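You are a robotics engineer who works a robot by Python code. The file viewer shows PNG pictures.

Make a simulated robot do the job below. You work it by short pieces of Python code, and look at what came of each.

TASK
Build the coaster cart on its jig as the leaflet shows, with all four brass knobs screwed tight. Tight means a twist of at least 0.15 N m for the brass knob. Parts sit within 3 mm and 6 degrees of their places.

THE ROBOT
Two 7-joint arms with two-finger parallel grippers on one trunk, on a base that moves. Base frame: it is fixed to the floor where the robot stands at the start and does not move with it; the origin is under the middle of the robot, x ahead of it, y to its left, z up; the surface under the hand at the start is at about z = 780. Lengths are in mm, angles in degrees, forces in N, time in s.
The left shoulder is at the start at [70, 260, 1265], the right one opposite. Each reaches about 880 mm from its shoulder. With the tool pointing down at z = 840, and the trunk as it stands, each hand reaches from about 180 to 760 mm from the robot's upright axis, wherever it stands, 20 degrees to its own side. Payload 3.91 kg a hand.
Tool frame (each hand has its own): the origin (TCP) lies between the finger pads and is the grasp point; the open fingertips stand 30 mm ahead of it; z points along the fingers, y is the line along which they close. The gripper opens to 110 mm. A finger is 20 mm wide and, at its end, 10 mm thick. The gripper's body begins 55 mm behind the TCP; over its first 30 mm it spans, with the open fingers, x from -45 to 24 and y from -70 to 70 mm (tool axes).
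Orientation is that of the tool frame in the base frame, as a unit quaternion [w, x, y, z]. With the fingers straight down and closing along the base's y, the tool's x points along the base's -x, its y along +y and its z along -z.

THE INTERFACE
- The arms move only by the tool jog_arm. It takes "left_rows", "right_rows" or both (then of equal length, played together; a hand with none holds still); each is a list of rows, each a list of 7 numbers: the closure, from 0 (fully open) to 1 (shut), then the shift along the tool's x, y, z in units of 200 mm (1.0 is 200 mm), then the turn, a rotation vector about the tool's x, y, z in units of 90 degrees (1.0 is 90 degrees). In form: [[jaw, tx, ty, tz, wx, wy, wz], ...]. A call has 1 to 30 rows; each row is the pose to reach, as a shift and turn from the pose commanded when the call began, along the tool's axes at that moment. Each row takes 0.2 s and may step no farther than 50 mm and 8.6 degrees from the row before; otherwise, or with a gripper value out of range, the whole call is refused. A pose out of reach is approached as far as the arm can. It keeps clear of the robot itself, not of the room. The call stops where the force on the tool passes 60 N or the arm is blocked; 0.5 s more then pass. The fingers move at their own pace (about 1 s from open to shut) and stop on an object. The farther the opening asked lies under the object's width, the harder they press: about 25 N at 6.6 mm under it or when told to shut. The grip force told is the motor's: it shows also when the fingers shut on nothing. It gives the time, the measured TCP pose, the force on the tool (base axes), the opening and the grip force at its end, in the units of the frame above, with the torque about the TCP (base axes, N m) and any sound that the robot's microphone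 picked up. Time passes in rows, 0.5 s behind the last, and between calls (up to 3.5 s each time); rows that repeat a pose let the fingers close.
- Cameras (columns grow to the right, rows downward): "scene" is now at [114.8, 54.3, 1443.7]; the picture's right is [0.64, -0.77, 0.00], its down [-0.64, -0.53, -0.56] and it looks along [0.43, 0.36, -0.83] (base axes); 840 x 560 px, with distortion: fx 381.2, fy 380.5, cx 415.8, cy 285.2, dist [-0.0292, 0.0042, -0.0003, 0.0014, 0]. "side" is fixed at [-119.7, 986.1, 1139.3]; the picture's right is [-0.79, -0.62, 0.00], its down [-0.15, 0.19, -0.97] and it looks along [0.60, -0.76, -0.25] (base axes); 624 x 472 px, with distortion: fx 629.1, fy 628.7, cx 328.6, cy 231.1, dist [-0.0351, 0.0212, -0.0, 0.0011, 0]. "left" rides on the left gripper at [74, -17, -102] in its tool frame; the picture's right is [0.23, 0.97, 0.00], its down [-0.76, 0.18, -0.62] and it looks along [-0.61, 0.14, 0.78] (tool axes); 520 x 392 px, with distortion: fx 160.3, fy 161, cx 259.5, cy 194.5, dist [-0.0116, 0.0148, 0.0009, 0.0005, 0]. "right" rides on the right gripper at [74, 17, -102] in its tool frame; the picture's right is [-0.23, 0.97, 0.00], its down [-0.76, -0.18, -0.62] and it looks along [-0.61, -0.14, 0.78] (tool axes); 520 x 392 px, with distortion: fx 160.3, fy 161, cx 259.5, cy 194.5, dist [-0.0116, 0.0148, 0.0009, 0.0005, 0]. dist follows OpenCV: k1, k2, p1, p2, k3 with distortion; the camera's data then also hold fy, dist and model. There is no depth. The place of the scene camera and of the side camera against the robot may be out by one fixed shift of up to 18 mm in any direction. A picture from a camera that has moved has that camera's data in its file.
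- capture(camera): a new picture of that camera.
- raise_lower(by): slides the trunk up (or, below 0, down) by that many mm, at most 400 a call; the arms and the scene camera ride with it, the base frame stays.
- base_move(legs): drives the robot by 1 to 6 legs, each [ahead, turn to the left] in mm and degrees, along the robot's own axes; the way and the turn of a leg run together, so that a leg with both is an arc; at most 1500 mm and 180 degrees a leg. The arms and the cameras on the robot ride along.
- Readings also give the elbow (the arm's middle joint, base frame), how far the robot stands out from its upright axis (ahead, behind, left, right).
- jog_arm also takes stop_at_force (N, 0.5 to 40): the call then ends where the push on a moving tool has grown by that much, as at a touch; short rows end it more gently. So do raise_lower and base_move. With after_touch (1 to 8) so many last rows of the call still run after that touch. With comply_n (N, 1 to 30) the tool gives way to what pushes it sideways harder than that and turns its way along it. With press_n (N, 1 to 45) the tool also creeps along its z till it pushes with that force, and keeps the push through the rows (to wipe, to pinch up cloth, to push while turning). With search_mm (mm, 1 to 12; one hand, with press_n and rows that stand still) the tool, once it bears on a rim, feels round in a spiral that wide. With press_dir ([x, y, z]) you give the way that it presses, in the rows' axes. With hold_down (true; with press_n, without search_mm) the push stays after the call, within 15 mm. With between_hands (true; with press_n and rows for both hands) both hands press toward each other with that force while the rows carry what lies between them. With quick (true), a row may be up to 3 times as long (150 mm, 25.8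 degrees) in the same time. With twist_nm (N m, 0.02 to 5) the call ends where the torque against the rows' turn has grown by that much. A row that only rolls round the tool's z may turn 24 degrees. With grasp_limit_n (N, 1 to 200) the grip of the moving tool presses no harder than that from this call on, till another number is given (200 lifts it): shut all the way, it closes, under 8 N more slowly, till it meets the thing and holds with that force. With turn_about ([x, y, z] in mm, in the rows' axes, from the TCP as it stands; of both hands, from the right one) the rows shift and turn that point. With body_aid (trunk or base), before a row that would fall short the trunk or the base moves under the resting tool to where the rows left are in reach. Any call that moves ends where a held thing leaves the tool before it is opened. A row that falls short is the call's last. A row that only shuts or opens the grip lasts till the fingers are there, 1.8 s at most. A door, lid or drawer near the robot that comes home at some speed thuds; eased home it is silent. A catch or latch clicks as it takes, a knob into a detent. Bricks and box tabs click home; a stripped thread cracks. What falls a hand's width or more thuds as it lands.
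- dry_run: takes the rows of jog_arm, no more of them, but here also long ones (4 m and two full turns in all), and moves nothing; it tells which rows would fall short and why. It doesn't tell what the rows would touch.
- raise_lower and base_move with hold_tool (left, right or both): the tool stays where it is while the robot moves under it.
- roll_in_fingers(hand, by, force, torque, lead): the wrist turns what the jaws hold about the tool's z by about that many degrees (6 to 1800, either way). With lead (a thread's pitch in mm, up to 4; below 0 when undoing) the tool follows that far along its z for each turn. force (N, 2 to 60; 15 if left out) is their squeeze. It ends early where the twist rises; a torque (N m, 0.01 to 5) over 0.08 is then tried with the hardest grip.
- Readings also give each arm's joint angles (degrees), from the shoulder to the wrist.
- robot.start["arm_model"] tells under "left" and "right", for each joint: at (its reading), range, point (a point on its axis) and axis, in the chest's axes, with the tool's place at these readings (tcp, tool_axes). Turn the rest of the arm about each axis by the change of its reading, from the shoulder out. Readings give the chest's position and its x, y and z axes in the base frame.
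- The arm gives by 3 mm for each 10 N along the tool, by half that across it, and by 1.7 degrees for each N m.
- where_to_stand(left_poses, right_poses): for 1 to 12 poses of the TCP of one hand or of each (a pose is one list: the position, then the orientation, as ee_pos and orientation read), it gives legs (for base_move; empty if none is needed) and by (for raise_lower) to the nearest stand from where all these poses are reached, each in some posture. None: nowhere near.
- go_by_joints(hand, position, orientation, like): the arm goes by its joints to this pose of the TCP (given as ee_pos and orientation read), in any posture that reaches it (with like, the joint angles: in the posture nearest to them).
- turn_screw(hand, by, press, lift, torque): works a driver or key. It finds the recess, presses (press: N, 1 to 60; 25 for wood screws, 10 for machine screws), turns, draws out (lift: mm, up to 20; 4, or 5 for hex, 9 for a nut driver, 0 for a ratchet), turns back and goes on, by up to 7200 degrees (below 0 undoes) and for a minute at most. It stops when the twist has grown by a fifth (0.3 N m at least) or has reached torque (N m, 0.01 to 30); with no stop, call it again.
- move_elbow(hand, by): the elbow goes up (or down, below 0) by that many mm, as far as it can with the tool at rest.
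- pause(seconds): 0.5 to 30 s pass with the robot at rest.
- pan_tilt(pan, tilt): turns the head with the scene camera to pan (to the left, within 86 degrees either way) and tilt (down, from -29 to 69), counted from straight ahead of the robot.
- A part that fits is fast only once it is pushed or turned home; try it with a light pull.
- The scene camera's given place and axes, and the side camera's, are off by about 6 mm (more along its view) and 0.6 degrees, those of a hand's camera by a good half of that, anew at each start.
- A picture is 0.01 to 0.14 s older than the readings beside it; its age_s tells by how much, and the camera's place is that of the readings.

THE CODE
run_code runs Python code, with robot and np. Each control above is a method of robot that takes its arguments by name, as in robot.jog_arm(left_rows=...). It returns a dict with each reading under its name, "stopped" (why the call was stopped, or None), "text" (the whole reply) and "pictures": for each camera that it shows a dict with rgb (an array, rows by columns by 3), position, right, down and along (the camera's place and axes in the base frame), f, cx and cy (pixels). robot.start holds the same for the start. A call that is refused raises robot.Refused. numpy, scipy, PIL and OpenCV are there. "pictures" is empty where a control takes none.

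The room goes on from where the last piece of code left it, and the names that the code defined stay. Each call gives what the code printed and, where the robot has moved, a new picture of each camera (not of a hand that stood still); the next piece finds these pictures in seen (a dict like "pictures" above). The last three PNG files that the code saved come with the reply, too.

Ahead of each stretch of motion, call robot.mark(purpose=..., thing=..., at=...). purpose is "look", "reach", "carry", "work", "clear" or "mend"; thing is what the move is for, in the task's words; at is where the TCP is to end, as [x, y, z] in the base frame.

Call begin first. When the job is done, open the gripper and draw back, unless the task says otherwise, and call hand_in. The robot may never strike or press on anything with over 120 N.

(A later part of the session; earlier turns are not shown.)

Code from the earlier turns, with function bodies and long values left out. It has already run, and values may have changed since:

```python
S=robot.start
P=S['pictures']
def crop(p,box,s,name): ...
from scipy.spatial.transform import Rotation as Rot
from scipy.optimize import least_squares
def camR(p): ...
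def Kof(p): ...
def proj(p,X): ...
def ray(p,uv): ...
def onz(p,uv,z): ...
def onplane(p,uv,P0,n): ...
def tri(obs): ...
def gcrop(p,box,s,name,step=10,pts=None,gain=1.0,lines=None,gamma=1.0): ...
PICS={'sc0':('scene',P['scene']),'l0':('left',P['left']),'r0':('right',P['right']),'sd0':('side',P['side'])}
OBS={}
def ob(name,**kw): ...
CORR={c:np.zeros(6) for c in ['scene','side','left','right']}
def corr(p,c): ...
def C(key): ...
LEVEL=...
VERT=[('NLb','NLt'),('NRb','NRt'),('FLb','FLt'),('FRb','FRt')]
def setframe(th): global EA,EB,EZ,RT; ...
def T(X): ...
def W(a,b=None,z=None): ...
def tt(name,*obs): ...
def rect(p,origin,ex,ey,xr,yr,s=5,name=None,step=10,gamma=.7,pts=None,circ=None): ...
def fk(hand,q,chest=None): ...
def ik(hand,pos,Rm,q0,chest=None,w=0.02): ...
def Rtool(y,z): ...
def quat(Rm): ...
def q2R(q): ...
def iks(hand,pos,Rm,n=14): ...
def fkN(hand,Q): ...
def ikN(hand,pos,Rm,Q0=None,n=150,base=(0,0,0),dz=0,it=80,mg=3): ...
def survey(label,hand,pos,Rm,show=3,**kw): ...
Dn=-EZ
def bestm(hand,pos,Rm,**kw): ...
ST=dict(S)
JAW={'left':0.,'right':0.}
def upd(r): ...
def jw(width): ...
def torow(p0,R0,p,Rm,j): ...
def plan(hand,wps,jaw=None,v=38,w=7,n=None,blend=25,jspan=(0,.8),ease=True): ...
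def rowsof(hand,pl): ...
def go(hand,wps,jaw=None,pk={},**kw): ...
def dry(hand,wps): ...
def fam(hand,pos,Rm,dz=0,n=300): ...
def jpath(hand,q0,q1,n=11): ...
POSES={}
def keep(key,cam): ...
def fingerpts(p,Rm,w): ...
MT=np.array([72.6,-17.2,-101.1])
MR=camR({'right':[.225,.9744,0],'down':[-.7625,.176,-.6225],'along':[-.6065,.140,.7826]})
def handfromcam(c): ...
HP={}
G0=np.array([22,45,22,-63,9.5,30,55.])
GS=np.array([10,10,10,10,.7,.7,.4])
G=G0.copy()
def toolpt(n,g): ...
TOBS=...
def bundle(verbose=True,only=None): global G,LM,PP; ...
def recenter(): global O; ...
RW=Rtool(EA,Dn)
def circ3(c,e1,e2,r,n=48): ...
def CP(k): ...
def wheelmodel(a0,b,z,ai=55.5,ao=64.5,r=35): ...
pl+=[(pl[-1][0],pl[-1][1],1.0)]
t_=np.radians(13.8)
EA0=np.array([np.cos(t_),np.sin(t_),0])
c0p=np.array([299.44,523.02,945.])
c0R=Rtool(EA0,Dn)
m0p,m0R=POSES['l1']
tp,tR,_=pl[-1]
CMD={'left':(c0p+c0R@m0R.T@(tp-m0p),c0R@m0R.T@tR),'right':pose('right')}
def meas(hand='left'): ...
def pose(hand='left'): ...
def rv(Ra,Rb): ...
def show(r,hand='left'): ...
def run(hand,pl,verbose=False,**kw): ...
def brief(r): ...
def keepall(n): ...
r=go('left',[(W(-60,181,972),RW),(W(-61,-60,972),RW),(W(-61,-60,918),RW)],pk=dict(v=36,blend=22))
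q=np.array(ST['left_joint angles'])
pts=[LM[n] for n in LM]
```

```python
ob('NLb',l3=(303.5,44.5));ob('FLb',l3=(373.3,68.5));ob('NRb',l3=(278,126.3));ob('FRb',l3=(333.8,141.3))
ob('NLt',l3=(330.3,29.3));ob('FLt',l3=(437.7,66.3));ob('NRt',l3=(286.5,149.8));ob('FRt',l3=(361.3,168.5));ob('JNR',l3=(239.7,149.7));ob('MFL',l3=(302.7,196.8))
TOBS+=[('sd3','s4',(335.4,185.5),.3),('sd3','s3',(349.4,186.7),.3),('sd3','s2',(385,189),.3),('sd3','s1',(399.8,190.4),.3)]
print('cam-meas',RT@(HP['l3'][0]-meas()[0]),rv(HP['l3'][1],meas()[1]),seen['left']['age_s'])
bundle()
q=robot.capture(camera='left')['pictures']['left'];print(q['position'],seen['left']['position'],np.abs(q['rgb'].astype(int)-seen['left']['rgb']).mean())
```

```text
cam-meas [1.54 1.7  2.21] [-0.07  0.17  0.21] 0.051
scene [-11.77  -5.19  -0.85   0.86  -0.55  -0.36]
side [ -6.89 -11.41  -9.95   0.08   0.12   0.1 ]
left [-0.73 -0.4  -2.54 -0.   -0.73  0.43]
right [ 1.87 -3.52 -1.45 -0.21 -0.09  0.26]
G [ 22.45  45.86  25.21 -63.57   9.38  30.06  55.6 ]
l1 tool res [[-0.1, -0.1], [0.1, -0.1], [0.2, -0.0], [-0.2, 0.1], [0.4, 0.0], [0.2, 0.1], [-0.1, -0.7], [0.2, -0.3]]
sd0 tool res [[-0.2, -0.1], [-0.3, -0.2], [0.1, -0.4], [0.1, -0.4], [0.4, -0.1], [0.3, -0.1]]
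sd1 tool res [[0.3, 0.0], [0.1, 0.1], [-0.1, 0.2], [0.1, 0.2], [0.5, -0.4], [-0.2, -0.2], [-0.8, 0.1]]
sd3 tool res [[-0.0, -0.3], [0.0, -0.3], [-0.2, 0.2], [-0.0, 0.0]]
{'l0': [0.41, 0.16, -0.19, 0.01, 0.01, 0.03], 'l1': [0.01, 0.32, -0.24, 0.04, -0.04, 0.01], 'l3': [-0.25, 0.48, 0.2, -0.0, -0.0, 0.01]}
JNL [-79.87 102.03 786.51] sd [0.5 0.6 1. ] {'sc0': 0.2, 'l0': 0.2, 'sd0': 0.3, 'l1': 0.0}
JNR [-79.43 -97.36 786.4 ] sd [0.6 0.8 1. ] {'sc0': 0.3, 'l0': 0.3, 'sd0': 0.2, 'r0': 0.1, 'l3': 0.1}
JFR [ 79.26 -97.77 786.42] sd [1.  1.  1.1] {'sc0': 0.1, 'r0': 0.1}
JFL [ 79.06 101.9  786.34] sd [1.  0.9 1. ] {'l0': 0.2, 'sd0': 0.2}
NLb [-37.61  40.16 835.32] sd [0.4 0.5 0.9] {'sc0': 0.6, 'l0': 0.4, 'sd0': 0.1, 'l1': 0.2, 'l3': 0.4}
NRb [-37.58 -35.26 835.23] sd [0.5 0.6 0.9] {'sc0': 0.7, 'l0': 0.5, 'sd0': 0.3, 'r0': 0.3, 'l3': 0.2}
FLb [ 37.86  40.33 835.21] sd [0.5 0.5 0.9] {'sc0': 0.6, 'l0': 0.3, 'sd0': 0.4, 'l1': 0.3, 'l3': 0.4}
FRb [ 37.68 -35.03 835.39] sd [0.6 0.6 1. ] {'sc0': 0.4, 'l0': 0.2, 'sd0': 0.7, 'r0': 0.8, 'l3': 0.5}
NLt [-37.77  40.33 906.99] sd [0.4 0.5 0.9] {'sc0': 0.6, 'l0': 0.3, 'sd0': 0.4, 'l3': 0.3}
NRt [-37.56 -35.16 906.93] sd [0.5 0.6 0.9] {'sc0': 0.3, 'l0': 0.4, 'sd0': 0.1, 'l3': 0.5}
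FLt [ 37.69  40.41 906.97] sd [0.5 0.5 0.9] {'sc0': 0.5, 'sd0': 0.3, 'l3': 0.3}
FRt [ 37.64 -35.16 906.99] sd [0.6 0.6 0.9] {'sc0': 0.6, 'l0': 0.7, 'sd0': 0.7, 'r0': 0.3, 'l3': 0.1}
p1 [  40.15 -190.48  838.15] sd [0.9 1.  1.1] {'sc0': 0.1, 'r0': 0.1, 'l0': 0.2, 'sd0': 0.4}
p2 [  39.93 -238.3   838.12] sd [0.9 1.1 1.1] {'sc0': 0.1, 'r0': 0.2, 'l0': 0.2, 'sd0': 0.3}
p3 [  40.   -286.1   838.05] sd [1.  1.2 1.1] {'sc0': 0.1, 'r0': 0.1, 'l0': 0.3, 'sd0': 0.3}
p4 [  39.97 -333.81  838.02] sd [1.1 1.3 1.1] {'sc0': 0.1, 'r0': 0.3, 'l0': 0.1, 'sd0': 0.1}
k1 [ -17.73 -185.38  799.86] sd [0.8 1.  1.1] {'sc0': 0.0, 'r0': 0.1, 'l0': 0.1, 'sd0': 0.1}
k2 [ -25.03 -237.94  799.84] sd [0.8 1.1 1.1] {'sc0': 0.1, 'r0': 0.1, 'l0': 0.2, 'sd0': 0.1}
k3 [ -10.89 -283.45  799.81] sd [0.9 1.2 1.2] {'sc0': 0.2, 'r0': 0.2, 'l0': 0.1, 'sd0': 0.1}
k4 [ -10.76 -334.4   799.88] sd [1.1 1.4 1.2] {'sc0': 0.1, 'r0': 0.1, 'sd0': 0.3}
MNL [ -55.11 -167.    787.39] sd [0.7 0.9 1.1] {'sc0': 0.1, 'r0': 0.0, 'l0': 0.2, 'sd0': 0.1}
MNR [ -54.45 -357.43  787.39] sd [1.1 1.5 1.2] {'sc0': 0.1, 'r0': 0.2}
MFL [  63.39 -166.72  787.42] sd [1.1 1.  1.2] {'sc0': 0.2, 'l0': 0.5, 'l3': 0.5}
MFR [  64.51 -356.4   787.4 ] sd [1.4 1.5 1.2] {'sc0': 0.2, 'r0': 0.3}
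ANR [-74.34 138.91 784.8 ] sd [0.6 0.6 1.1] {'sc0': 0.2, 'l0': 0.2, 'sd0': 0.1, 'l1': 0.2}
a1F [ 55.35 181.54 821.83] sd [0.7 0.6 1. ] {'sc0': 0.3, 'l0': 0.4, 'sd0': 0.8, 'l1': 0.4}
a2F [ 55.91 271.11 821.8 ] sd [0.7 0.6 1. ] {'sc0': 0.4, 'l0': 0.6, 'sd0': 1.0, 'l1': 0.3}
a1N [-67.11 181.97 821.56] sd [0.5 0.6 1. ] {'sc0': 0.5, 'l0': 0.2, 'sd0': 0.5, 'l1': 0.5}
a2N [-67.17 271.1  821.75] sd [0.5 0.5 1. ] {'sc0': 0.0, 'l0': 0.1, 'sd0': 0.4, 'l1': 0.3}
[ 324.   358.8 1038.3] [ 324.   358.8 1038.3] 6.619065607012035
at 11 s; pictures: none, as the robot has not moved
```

```python
LOG=[('0',S['left_joint angles'],S['chest position'],(np.array(S['left_ee_pos']),q2R(S['left_orientation'])),HP['l0']),
('1',[68.5, 89.8, -81.1, 124.6, -79.4, -7.1, 47.8],[0.5,-0.2,1264.8],POSES['l1'],HP['l1']),
('2',[58.2, 85.9, -88.0, 117.5, -64.2, -15.6, 41.8],[.5,-.1,1264.8],POSES['l2'],HP['l2']),
('3',ST['left_joint angles'],ST['chest position'],meas(),HP['l3'])]
for n,q,ch,m,h in LOG:
    p,Rm,_=fk('left',q,ch)
    print(n,'ee-fk',m[0]-p,np.degrees(Rot.from_matrix(m[1]@Rm.T).as_rotvec()),'cam-fk',h[0]-p,np.degrees(Rot.from_matrix(h[1]@Rm.T).as_rotvec()),'cam-ee',h[0]-m[0])
print(ST['chest position'],ST['chest axes'],seen['scene']['position'],ST['right_ee_pos'],ST['robot x, y, heading'])
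r_=robot.capture(camera='right');print(r_['text']);print(r_['pictures']['right']['position'],P['right']['position'])
```

```text
0 ee-fk [0.34 1.1  0.13] [-0.01 -0.01  0.15] cam-fk [0.16 0.08 0.23] [ 0.   -0.08  0.08] cam-ee [-0.18 -1.02  0.1 ]
1 ee-fk [-0.85  0.77 -0.53] [-0.07  0.03  0.13] cam-fk [-0.16  0.75 -0.7 ] [0.01 0.03 0.19] cam-ee [ 0.69 -0.02 -0.17]
2 ee-fk [ 0.01  0.83 -0.92] [-0.12  0.1  -0.07] cam-fk [ 0.74  1.78 -0.07] [-0.17 -0.02  0.22] cam-ee [0.73 0.95 0.84]
3 ee-fk [-0.59 -1.11 -1.51] [-0.05 -0.09 -0.08] cam-fk [0.51 0.91 0.7 ] [-0.15  0.06  0.13] cam-ee [1.09 2.02 2.21]
[0.2, 1.0, 1263.7] [[1.0, 0.0001, 0.0001], [-0.0001, 1.0, -0.0001], [-0.0001, 0.0001, 1.0]] [ 114.5   54.  1442.4] [451.8, 64.5, 1099.7] [-0.8, 0.1, -0.3]
taken
[ 377.8   79.2 1201.9] [ 377.9   79.  1201.9]
at 11 s; pictures: none, as the robot has not moved
```

```python
SN={}
def avgpose(L,wts):
    wts=np.array(wts,float);p=sum(w*x[0] for w,x in zip(wts,L))/wts.sum()
    return p,Rot.from_matrix(np.array([x[1] for x in L])).mean(wts).as_matrix()
for n,q,ch,m,h in LOG:
    f_=fk('left',q,ch)[:2];L=[m,h,f_];w=[1,1,.7]
    if n=='1': L.append((c0p,c0R));w.append(2)
    if n=='2': L.append((c0p+c0R@m0R.T@(tp-m0p),c0R@m0R.T@tR));w.append(2)
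    SN[n]=avgpose(L,w)+(0.9/np.sqrt(sum(w)),)
def snap(n,usecmd=True):
    n=str(n)
    for pre,cam in(('l','left'),('sd','side'),('sc','scene')): PICS[pre+n]=(cam,seen[cam])
    L=[meas(),handfromcam(seen['left']),fk('left',ST['left_joint angles'],ST['chest position'])[:2]];w=[1,1,.7]
    pc,Rc=CMD['left']
    print('ee,cam,fk - cmd:',[ (RT@(x[0]-pc)).round(1).tolist() for x in L],[rv(x[1],Rc).round(2).tolist() for x in L])
    if usecmd: L.append(CMD['left']);w.append(1.5)
    SN[n]=avgpose(L,w)+(0.9/np.sqrt(sum(w)),)
import re
def sn_of(k): return re.sub('^(sd|sc|l|r)','',k)
HD={}
def handpose(n,d=None):
    p,Rm,_=SN[n];d=HD.get(n,np.zeros(6)) if d is None else d
    return p+d[:3],Rot.from_rotvec(np.radians(d[3:])).as_matrix()@Rm
def camat(ph,Rh):
    q=dict(P['left']);q['position']=ph+Rh@MT;q['right'],q['down'],q['along']=MR@Rh.T;return q
def CP(k,cc=None,d=None,pp=None):
    cam,p=PICS[k];cc=CORR if cc is None else cc
    if cam=='left':
        q=corr(camat(*handpose(sn_of(k),d)),cc['left']);q['rgb']=p['rgb'];return q
    if cam=='side': return corr(p,cc[cam])
    return corr(p,cc[cam]+(PP.get(k,np.zeros(6)) if pp is None else pp))
C=CP
DIST=[]
def bundle(verbose=True,only=None):
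    global LM,PP,G
    names=[n for n in OBS if len(OBS[n])>=2]
    cams=list(CORR)
    keys=sorted({k for n in names for k in OBS[n]}|{t[0] for t in TOBS})
    sns=sorted({sn_of(k) for k in keys if PICS[k][0]=='left'}|{sn_of(t[0]) for t in TOBS})
    pk=[k for k in keys if PICS[k][0] in('scene','right')]
    X0=[LM[n] if n in LM else tri([(CP(k),uv) for k,uv in OBS[n].items()])[0] for n in names]
    x0=np.concatenate([np.concatenate([CORR[c] for c in cams]),G]+[HD.get(n,np.zeros(6)) for n in sns]+[PP.get(k,np.zeros(6)) for k in pk]+[np.ravel(X0)])
    ix={n:i for i,n in enumerate(names)};n1=31+6*len(sns);n2=n1+6*len(pk)
    byk={k:([ix[n] for n in names if k in OBS[n]],np.array([OBS[n][k] for n in names if k in OBS[n]])) for k in keys}
    tk={k:[t for t in TOBS if t[0]==k] for k in keys}
    def unpack(x): return {c:x[6*i:6*i+6] for i,c in enumerate(cams)},x[24:31],dict(zip(sns,x[31:n1].reshape(-1,6))),dict(zip(pk,x[n1:n2].reshape(-1,6))),x[n2:].reshape(-1,3)
    def tres(k,cm,g,d):
        ph,Rh=handpose(sn_of(k),d)
        return proj(cm,[ph+Rh@np.array(toolpt(t[1],g)) for t in tk[k]])-np.array([t[2] for t in tk[k]])
    def f(x):
        cc,g,hd,pp,X=unpack(x);r=[(g-G0)/GS]
        for k in keys:
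            ii,uv=byk[k];d=hd.get(sn_of(k));cm=CP(k,cc,d,pp.get(k))
            if len(ii): r.append(((proj(cm,X[ii])-uv)/0.4).ravel())
            if tk[k]: r.append((tres(k,cm,g,d)/np.array([t[3] for t in tk[k]])[:,None]).ravel())
        for n in sns: s=SN[n][2];r.append(hd[n]/np.array([s,s,s,.1,.1,.1]))
        for k in pk: r.append(pp[k]/np.array([.8,.8,.8,.1,.1,.1]))
        for c in cams:
            s=[10,10,10,.5,.5,.5] if c in('scene','side') else [2.2,2.2,2.8,.35,.35,.35]
            r.append(cc[c]/np.array(s))
        for gg in LEVEL:
            gg=[n for n in gg if n in ix]
            z=X[[ix[n] for n in gg],2];r.append((z-z.mean())/0.2)
        for a,b in VERT: r.append((X[ix[a],:2]-X[ix[b],:2])/0.2)
        for a,b,dd,s in DIST: r.append([(np.linalg.norm(X[ix[a]]-X[ix[b]])-dd)/s])
        return np.concatenate(r)
    res=least_squares(f,x0,loss='soft_l1',f_scale=2.0,x_scale='jac',max_nfev=12)
    cc,g,hd,pp,X=unpack(res.x);G=g.copy()
    for c in cams: CORR[c]=cc[c].copy()
    HD.update({n:v.copy() for n,v in hd.items()});PP={k:v.copy() for k,v in pp.items()}
    cov=np.linalg.inv(res.jac.T@res.jac);sd=np.sqrt(np.diag(cov))[n2:].reshape(-1,3)
    LM={n:X[ix[n]].copy() for n in names}
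    if verbose:
        for c in cams: print(c,CORR[c])
        print('G',G,'cost',res.cost)
        for k in keys:
            if tk[k]: print(k,'tool res',tres(k,CP(k),g,None).round(1).tolist())
        print({k:v.round(2).tolist() for k,v in HD.items()})
        for n in names:
            if only and n not in only: continue
            e={k:float(np.round(np.linalg.norm(proj(CP(k),LM[n])[0]-uv),1)) for k,uv in OBS[n].items()}
            print(n,T(LM[n]),'sd',sd[ix[n]].round(1),e)
PP={}
bundle()
```

```text
scene [-11.79  -3.76  -1.71   0.82  -0.54  -0.49]
side [ -8.66 -11.55 -10.23   0.11  -0.06   0.08]
left [-0.44 -0.72 -2.85  0.08 -0.6   0.4 ]
right [ 1.01 -4.02 -1.69 -0.26  0.04  0.18]
G [ 22.86  45.84  25.19 -63.69   9.42  30.05  55.65] cost 57.69334882170753
l1 tool res [[-0.1, -0.1], [0.1, -0.1], [0.1, -0.1], [-0.1, 0.1], [0.4, 0.3], [0.4, 0.3], [-0.0, -0.6], [0.3, -0.2]]
sd0 tool res [[-0.1, 0.0], [-0.3, -0.1], [0.1, -0.3], [-0.0, -0.3], [0.1, 0.2], [-0.1, 0.1]]
sd1 tool res [[0.2, -0.0], [0.1, -0.0], [-0.1, 0.0], [0.1, 0.1], [0.6, -0.4], [-0.1, -0.3], [-0.5, -0.1]]
sd3 tool res [[0.1, -0.2], [0.1, -0.3], [-0.1, 0.3], [0.1, 0.1]]
{'0': [-0.51, 0.09, -0.54, -0.0, -0.03, -0.03], '1': [0.45, 0.07, 0.25, -0.05, 0.02, 0.05], '3': [-0.05, -0.38, 0.08, 0.05, 0.07, 0.07]}
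JNL [-80.55 101.93 785.82] sd [0.6 0.6 1. ] {'sc0': 0.2, 'l0': 0.3, 'sd0': 0.3, 'l1': 0.2}
JNR [-80.6  -97.58 785.74] sd [0.7 0.8 1. ] {'sc0': 0.3, 'l0': 0.3, 'sd0': 0.1, 'r0': 0.1, 'l3': 0.1}
JFR [ 78.1  -98.52 785.76] sd [1.1 1.1 1. ] {'sc0': 0.1, 'r0': 0.1}
JFL [ 78.4  101.47 785.73] sd [1.  0.9 1. ] {'l0': 0.2, 'sd0': 0.2}
NLb [-38.33  39.82 834.62] sd [0.5 0.5 0.9] {'sc0': 0.6, 'l0': 0.2, 'sd0': 0.1, 'l1': 0.1, 'l3': 0.5}
NRb [-38.51 -35.57 834.56] sd [0.5 0.6 0.9] {'sc0': 0.6, 'l0': 0.4, 'sd0': 0.3, 'r0': 0.3, 'l3': 0.2}
FLb [ 37.12  39.75 834.55] sd [0.6 0.6 0.9] {'sc0': 0.7, 'l0': 0.2, 'sd0': 0.4, 'l1': 0.3, 'l3': 0.5}
FRb [ 36.76 -35.62 834.63] sd [0.6 0.7 1. ] {'sc0': 0.4, 'l0': 0.2, 'sd0': 0.7, 'r0': 0.8, 'l3': 0.5}
NLt [-38.41  39.92 906.23] sd [0.5 0.5 0.9] {'sc0': 0.5, 'l0': 0.1, 'sd0': 0.4, 'l3': 0.3}
NRt [-38.49 -35.51 906.2 ] sd [0.5 0.6 0.9] {'sc0': 0.3, 'l0': 0.3, 'sd0': 0.2, 'l3': 0.6}
FLt [ 37.03  39.77 906.21] sd [0.6 0.6 0.9] {'sc0': 0.4, 'sd0': 0.4, 'l3': 0.4}
FRt [ 36.74 -35.69 906.22] sd [0.6 0.6 0.9] {'sc0': 0.6, 'l0': 0.8, 'sd0': 0.8, 'r0': 0.3, 'l3': 0.1}
p1 [  38.83 -191.21  837.36] sd [0.9 1.  1.1] {'sc0': 0.1, 'r0': 0.1, 'l0': 0.1, 'sd0': 0.3}
p2 [  38.47 -239.09  837.35] sd [1.  1.1 1.1] {'sc0': 0.1, 'r0': 0.1, 'l0': 0.1, 'sd0': 0.2}
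p3 [  38.39 -286.93  837.32] sd [1.1 1.3 1.1] {'sc0': 0.2, 'r0': 0.1, 'l0': 0.2, 'sd0': 0.2}
p4 [  38.21 -334.69  837.31] sd [1.2 1.4 1.1] {'sc0': 0.1, 'r0': 0.2, 'l0': 0.1, 'sd0': 0.1}
k1 [ -19.11 -185.93  799.05] sd [0.9 1.  1.1] {'sc0': 0.0, 'r0': 0.1, 'l0': 0.1, 'sd0': 0.1}
k2 [ -26.56 -238.54  799.04] sd [0.9 1.2 1.2] {'sc0': 0.1, 'r0': 0.0, 'l0': 0.1, 'sd0': 0.1}
k3 [ -12.54 -284.15  799.03] sd [1.  1.3 1.2] {'sc0': 0.2, 'r0': 0.2, 'l0': 0.1, 'sd0': 0.2}
k4 [ -12.56 -335.11  799.05] sd [1.2 1.5 1.2] {'sc0': 0.2, 'r0': 0.2, 'sd0': 0.3}
MNL [ -56.47 -167.42  786.59] sd [0.8 1.  1.2] {'sc0': 0.1, 'r0': 0.1, 'l0': 0.2, 'sd0': 0.1}
MNR [ -56.33 -358.04  786.58] sd [1.2 1.6 1.2] {'sc0': 0.1, 'r0': 0.2}
MFL [  62.14 -167.41  786.6 ] sd [1.1 1.1 1.2] {'sc0': 0.2, 'l0': 0.6, 'l3': 0.6}
MFR [  62.7  -357.27  786.59] sd [1.5 1.6 1.2] {'sc0': 0.2, 'r0': 0.3}
ANR [-74.95 138.91 784.27] sd [0.6 0.6 1.1] {'sc0': 0.2, 'l0': 0.2, 'sd0': 0.1, 'l1': 0.3}
a1F [ 54.95 181.31 821.34] sd [0.7 0.7 1. ] {'sc0': 0.3, 'l0': 0.5, 'sd0': 0.7, 'l1': 0.3}
a2F [ 55.77 271.01 821.34] sd [0.7 0.7 1. ] {'sc0': 0.3, 'l0': 0.7, 'sd0': 0.9, 'l1': 0.2}
a1N [-67.61 182.06 821.21] sd [0.6 0.6 1. ] {'sc0': 0.5, 'l0': 0.3, 'sd0': 0.5, 'l1': 0.6}
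a2N [-67.41 271.34 821.32] sd [0.6 0.6 1. ] {'sc0': 0.0, 'l0': 0.2, 'sd0': 0.4, 'l1': 0.4}
at 11 s; pictures: none, as the robot has not moved
```

```python
recenter();setframe(13.75);RW=Rtool(EA,Dn)
rect(CP('l3'),W(0,0,834.6),EB,EA,(-100,100),(-70,70),6,'a.png',gamma=.6)
robot.mark(purpose='carry',thing='first axle with wheels',at=list(W(-61,-60,872)))
r=upd(robot.raise_lower(by=-100,hold_tool='left'));show(r);print(brief(r))
```

```text
O [397.05 365.18   0.  ]
stop None | T [-56.71 -61.57 937.  ] w 9.3 gf 24.9 F [0.68 0.25 0.  ] M [ 0.01  0.04 -0.04] q [-47.9, 145.0, 34.7, 142.6, -47.7, 1.3, 105.1] chest z 1164.4 t 13.3
   cmd [-56.6  -63.24 935.1 ] meas-cmd [-0.11  1.67  1.9 ] [ 0.16 -0.02 -0.13]
at 13 s; pictures: scene, right, side, a.png
```

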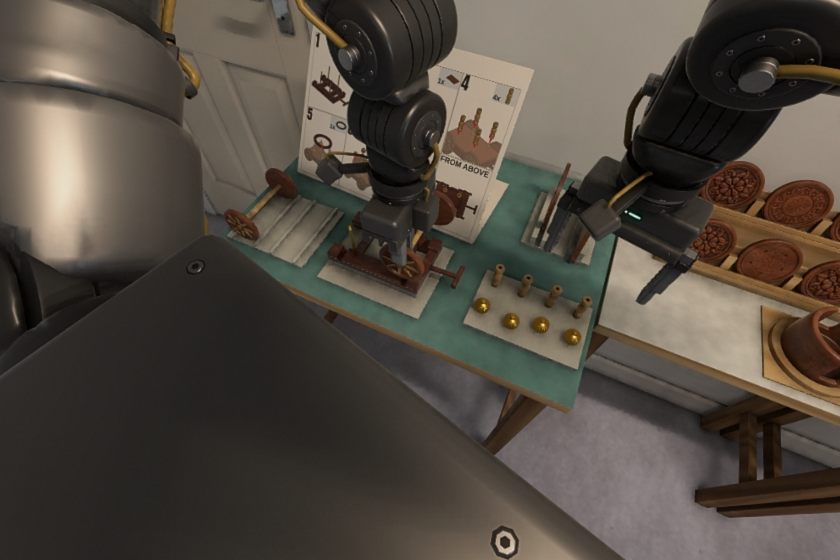

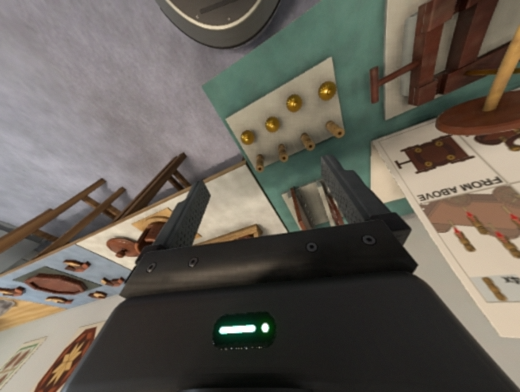

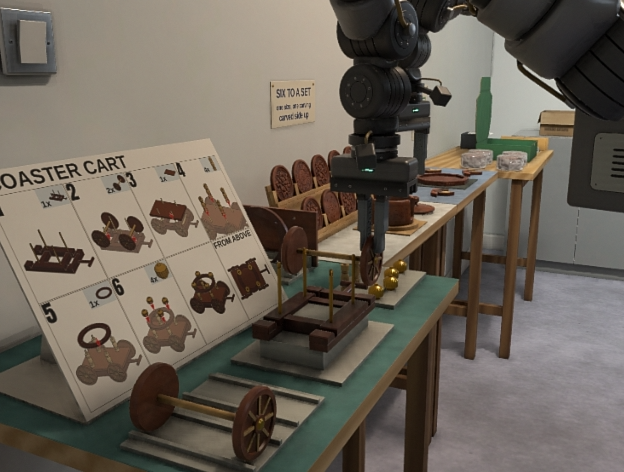

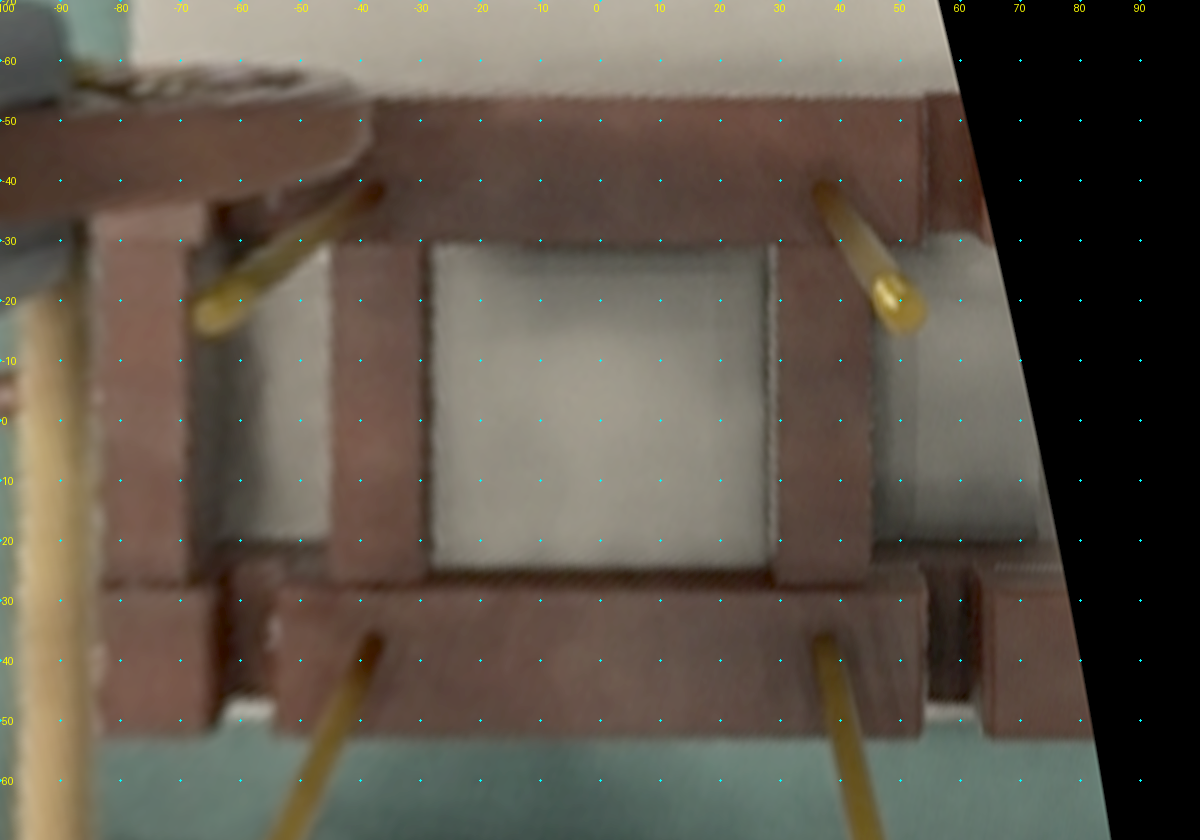

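```python
seen['left']=robot.capture(camera='left')['pictures']['left']
CMD['left']=(meas()[0],RW);snap(4,usecmd=False)
print('pose3',T(handpose('3')[0]),rv(handpose('3')[1],RW),'pose4',T(handpose('4')[0]),rv(handpose('4')[1],RW))
X,e=tri([(CP('l3'),(360.3,185.3)),(CP('sd3'),(297.8,251))]);print(T(X),e,T(X)-T(handpose('3')[0]))
h=T(handpose('3')[0])
L=wheelmodel(h[0]+60.7,h[1],h[2]-43,ai=56,ao=65.3)
gcrop(CP('l3'),(230,110,410,230),7,'a.png',lines=L,step=0,gamma=.65)
gcrop(CP('sd3'),(270,210,400,300),9,'b.png',lines=L,step=0,gamma=.65)
gcrop(CP('l4'),(230,10,450,230),5,'c.png',pts=[LM[n] for n in LM],gamma=.65)
```

```text
ee,cam,fk - cmd: [[0.0, 0.0, 0.0], [0.4, -0.8, 0.6], [0.6, -1.4, 0.1]] [[0.16, -0.02, -0.03], [-0.05, -0.09, 0.16], [0.09, -0.04, 0.08]]
pose3 [-55.96 -62.73 936.39] [ 0.04 -0.02  0.14] pose4 [-56.4  -62.22 937.25] [ 0.07 -0.05  0.07]
[ 60.41 -61.76 892.68] [array([-0.5, -0.2]), array([-0.3, -0.2])] [116.36   0.96 -43.71]
at 13 s; pictures: a.png, b.png, c.png
```

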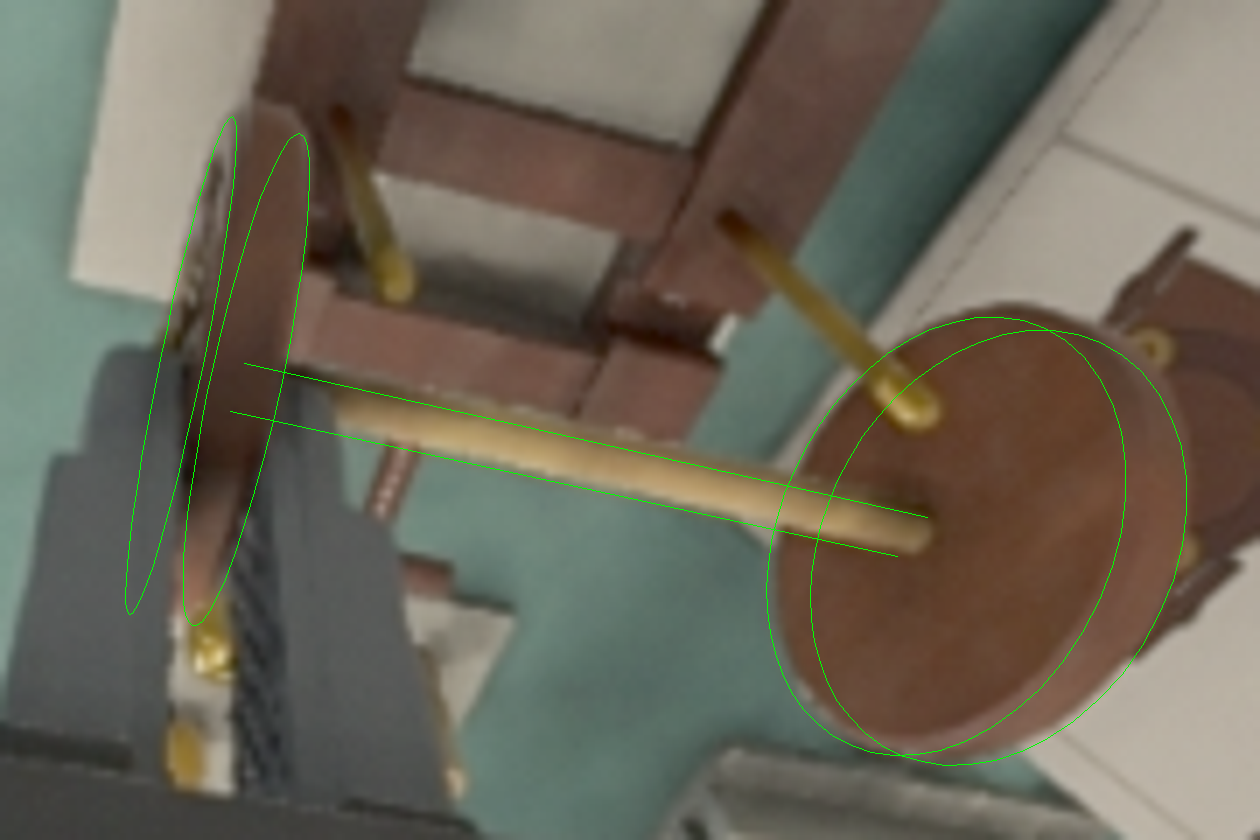

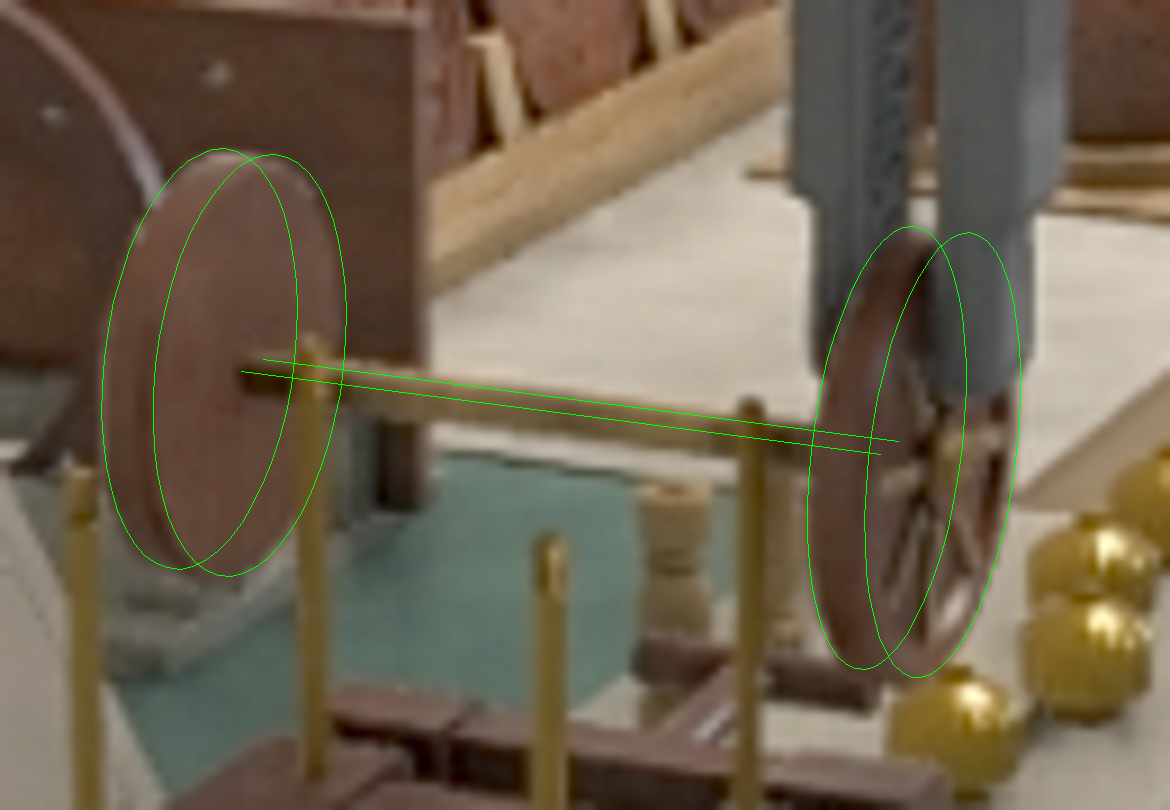

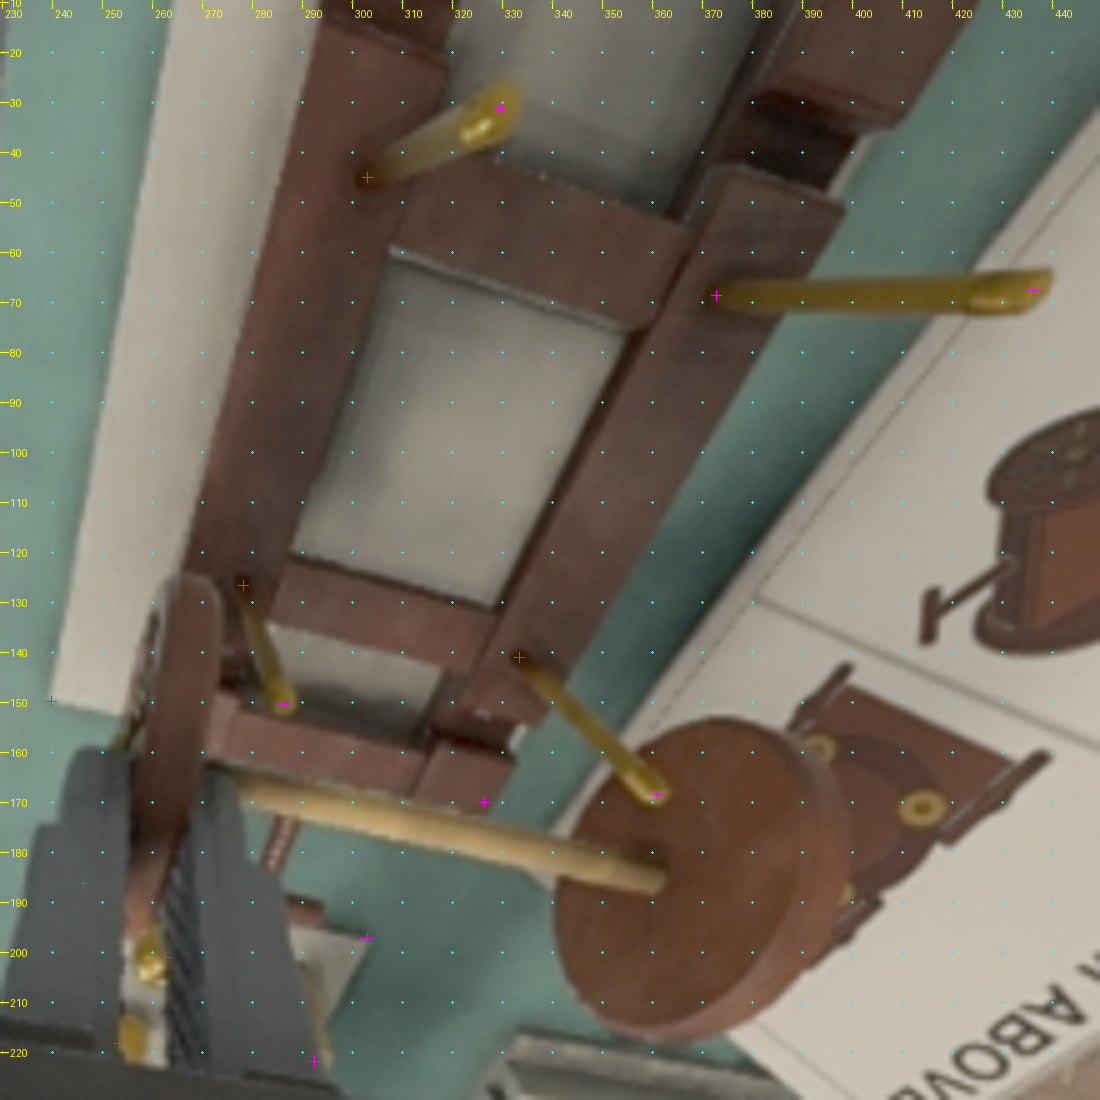

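```python
CMD['left']=(handpose('4')[0],handpose('4')[1])
r=go('left',[(W(-60.9,-60,915),RW),(W(-60.9,-60,890),RW)],pk=dict(v=18,blend=6))
r=go('left',[(W(-60.9,-60,868),RW)],pk=dict(n=6,ease=False),stop_at_force=4,verbose=True)
```

```text
stop None | T [-60.64 -61.22 889.7 ] w 9.3 gf 24.9 F [0.36 0.22 0.2 ] M [-0.03  0.04 -0.02] q [-58.1, 144.0, 36.4, 141.8, -49.5, -7.4, 104.6] chest z 1164.7 t 14.7
   cmd [-60.9 -60.  890. ] meas-cmd [ 0.26 -1.22 -0.3 ] [ 0.    0.   -0.03]
   (cmd reset to the reading)
stop stopped in row 6 (left hand): the force on the tool changed by as much as was asked; the commanded pose now lies on the row's line, as far along as the tool got | T [-61.98 -59.97 870.7 ] w 9.3 gf 25.0 F [ 0.05 -0.22  0.7 ] M [-0.02  0.03 -0.03] q [-61.4, 144.5, 35.7, 140.5, -48.7, -10.2, 103.6] chest z 1164.6 t 16.6
   cmd [-61.98 -59.97 870.7 ] meas-cmd [0. 0. 0.] [ 0.    0.   -0.03]
left joints allow a turn about the tool's z of: [270.0, -70.0]
stopped in row 6 (left hand): the force on the tool changed by as much as was asked; the commanded pose now lies on the row's line, as far along as the tool got
at 17 s; pictures: scene, left, side
```

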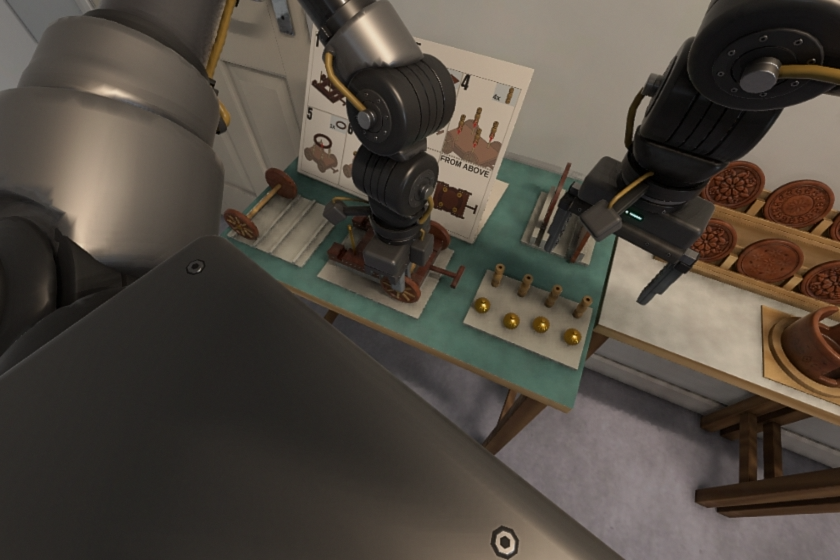

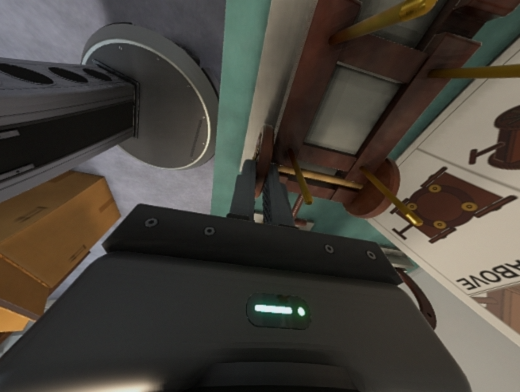

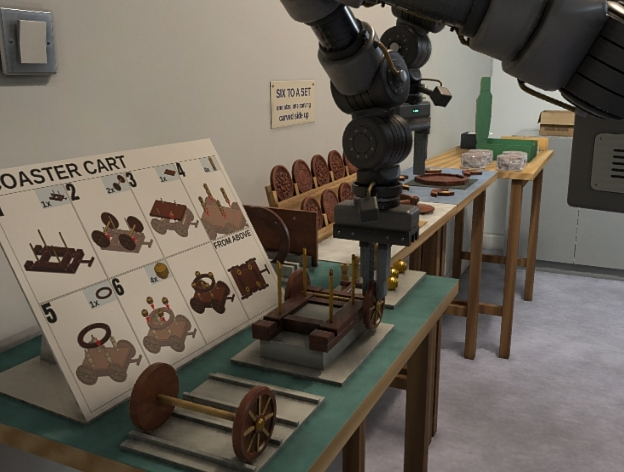

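```python
CMD['left']=(W(-60.9,-60,870.9),RW);snap(5)
pts=[LM[n] for n in LM]
gcrop(CP('l5'),(240,120,440,250),6.5,'a.png',pts=pts,gamma=.6)
gcrop(CP('l5'),(310,0,520,110),6,'b.png',pts=pts,gamma=.6)
gcrop(CP('sd5'),(270,205,430,345),8,'c.png',pts=pts,gamma=.6)
for n in['a2N','a2F','a1N']: print(T(LM[n]))
```

```text
ee,cam,fk - cmd: [[-1.1, 0.0, -0.2], [0.9, -1.8, 2.1], [0.0, -0.7, 1.4]] [[0.0, 0.0, -0.03], [0.02, 0.04, 0.07], [0.13, -0.04, -0.01]]
[-67.12 269.11 821.32]
[ 56.06 268.99 821.34]
[-67.16 179.83 821.21]
at 17 s; pictures: a.png, b.png, c.png
```

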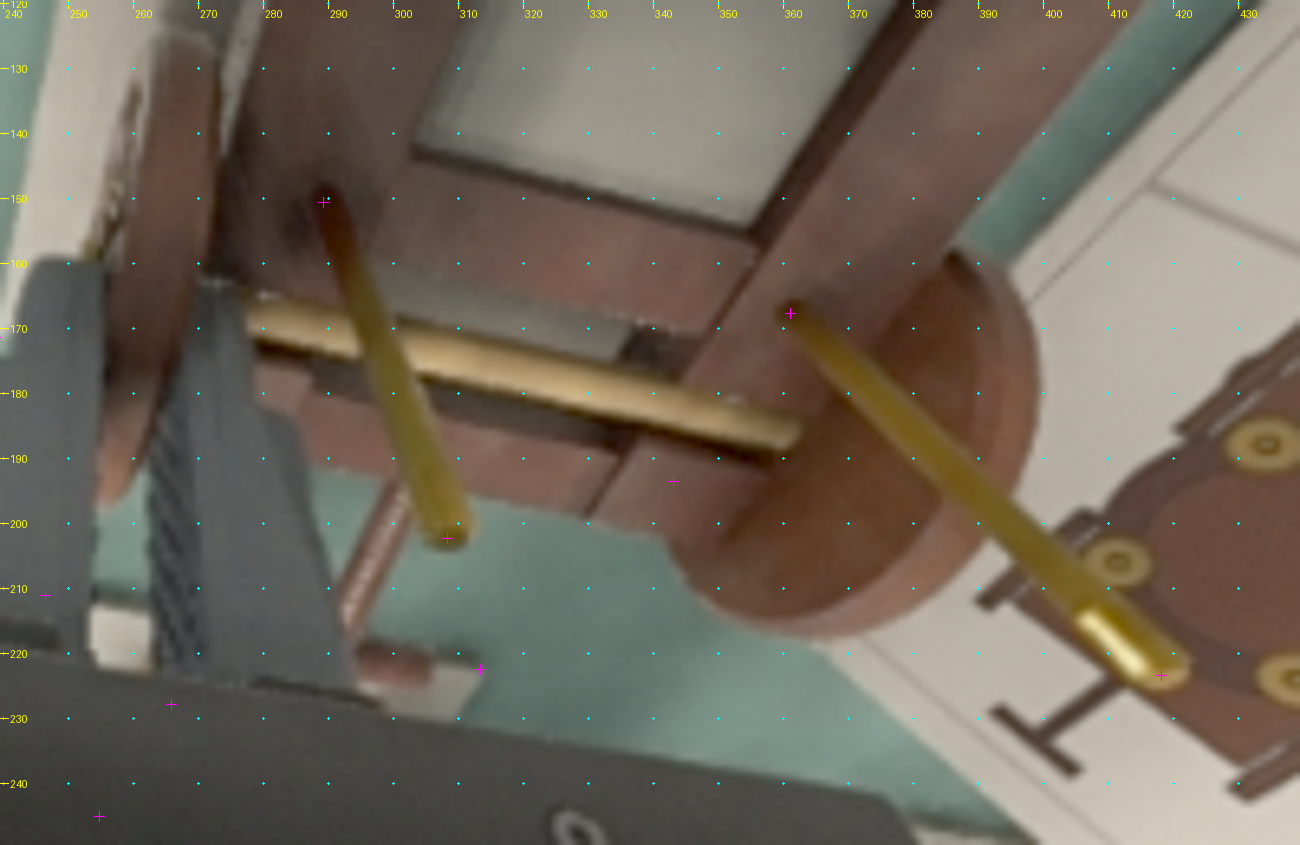

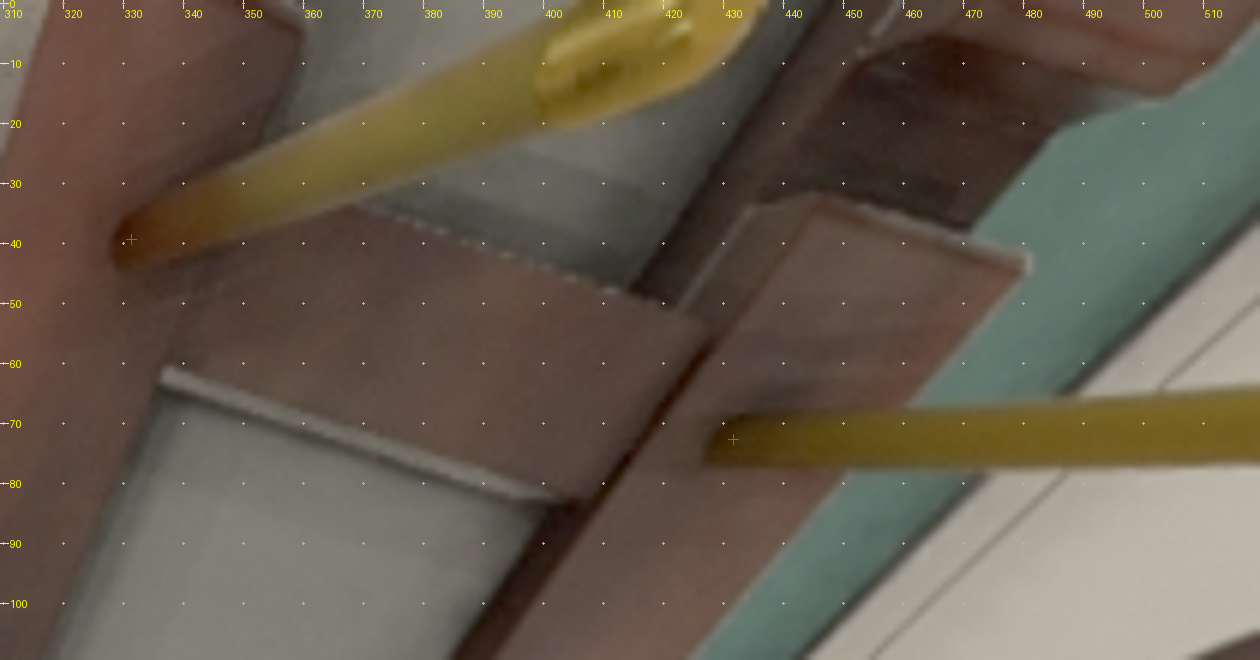

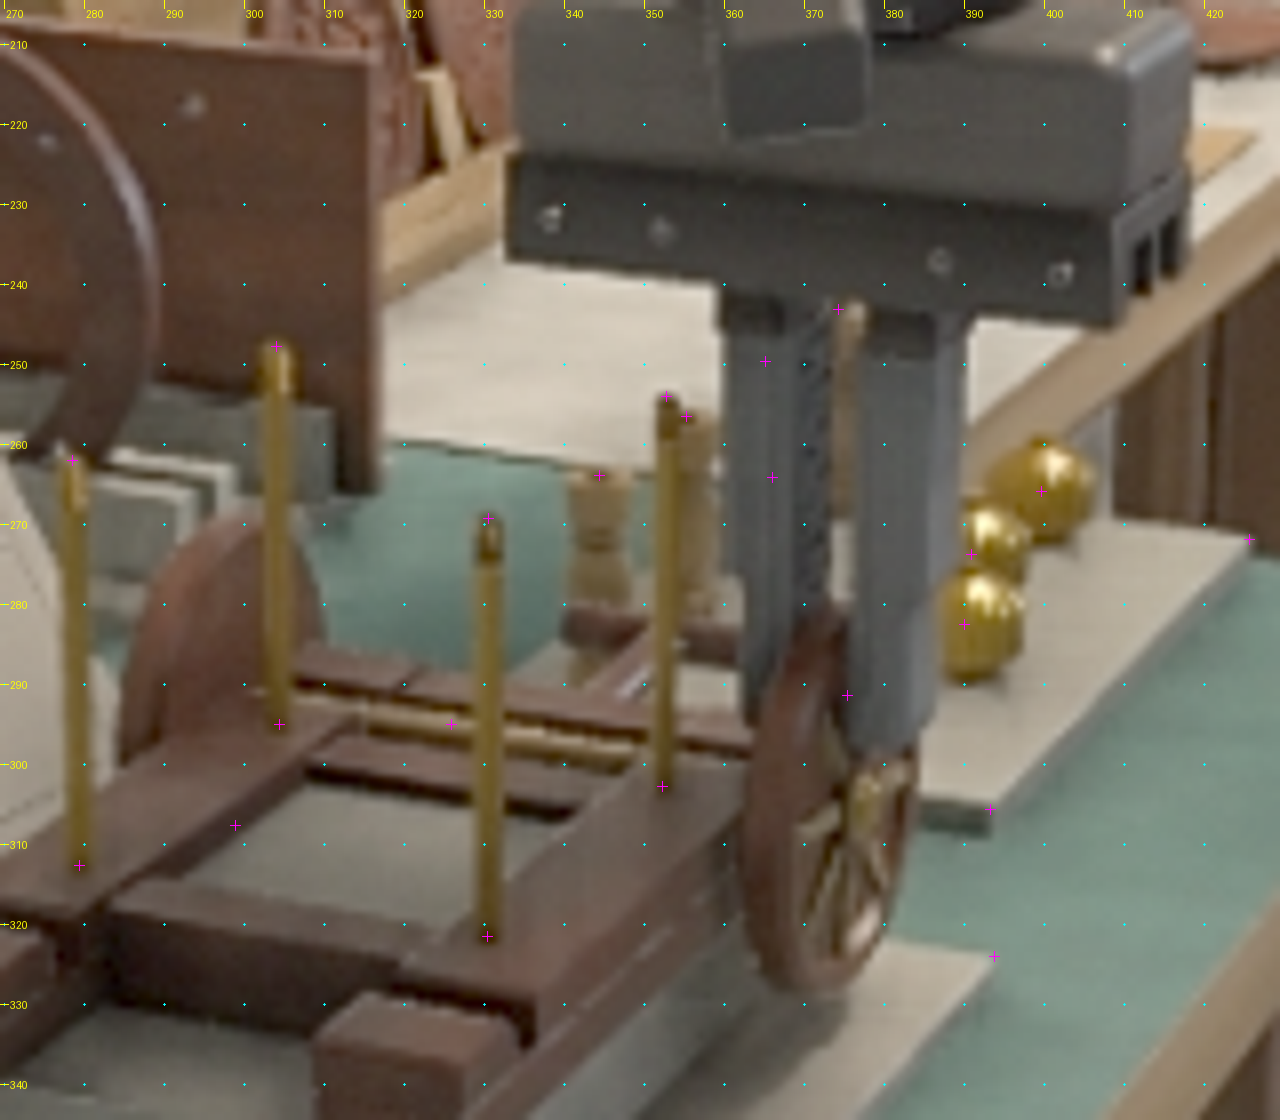

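```python
ob('NLb',l5=(332,39));ob('FLb',l5=(431.3,72.8));ob('NRb',l5=(289.7,150));ob('FRb',l5=(361.5,167.3));ob('NRt',l5=(308.3,201.5));ob('FRt',l5=(418.8,222.5));ob('MFL',l5=(313.5,222))
TOBS+=[('sd5','s4',(338.4,231.8),.3),('sd5','s3',(352.2,233.3),.3),('sd5','s2',(386.9,237),.3),('sd5','s1',(402,238.6),.3)]
def run(hand,pl,verbose=False,**kw):
    p0,R0=CMD[hand]
    r=upd(robot.jog_arm(**{hand+'_rows':rowsof(hand,pl)},**kw));JAW[hand]=pl[-1][2]
    CMD[hand]=(pl[-1][0],pl[-1][1])
    if 'press_n' in kw or 'comply_n' in kw or 'short' in r['text']:
        CMD[hand]=(meas(hand)[0],pl[-1][1]);print('   (cmd reset to the reading)')
    elif r['stopped']:
        m=(meas(hand)[0]+fk(hand,ST[hand+'_joint angles'],ST['chest position'])[0])/2
        ps=[p0]+[x[0] for x in pl];best=None
        for i in range(len(pl)):
            d=ps[i+1]-ps[i];t=np.clip((m-ps[i])@d/max(d@d,1e-9),0,1);q=ps[i]+t*d
            if best is None or np.linalg.norm(q-m)<best[0]: best=(np.linalg.norm(q-m),q,pl[i][1])
        CMD[hand]=best[1:];print('   (cmd put on the line)')
    show(r,hand)
    if verbose or r['stopped'] or 'short' in r['text']: print(brief(r))
    return r
def hold(hand,jaw,n=1): return [(CMD[hand][0],CMD[hand][1],jaw)]*n
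robot.mark(purpose='clear',thing='first axle with wheels',at=list(W(-61,-60,915)))
r=run('left',hold('left',jw(24)))
robot.mark(purpose='reach',thing='second axle with wheels',at=list(W(-60,269,864)))
r=go('left',[(W(-62,-60,955),RW),(W(-66,60,955),RW),(W(-60,269,940),RW),(W(-60,269,905),RW)],jaw=jw(32),pk=dict(v=40,blend=20))
```

```text
stop None | T [-61.71 -59.73 870.5 ] w 24.3 gf 0.1 F [-0.    0.82  0.8 ] M [-0.04 -0.02 -0.02] q [-61.4, 144.4, 35.7, 140.5, -48.7, -10.2, 103.6] chest z 1164.6 t 17.1
   cmd [-60.9 -60.  870.9] meas-cmd [-0.81  0.27 -0.4 ] [ 0.    0.   -0.03]
    left_mean force [-0.33, -0.19, 0.32]
    right_mean force [-0.01, 0.46, 0.24]
stop None | T [-60.48 267.56 904.  ] w 32.0 gf 0.1 F [-1.    0.14  0.2 ] M [-0.02 -0.   -0.01] q [2.9, 116.4, -37.7, 116.8, -48.4, 9.7, 34.3] chest z 1165.4 t 20.6
   cmd [-60. 269. 905.] meas-cmd [-0.48 -1.44 -1.  ] [-0.09 -0.07 -0.19]
at 21 s; pictures: scene, left, side
```

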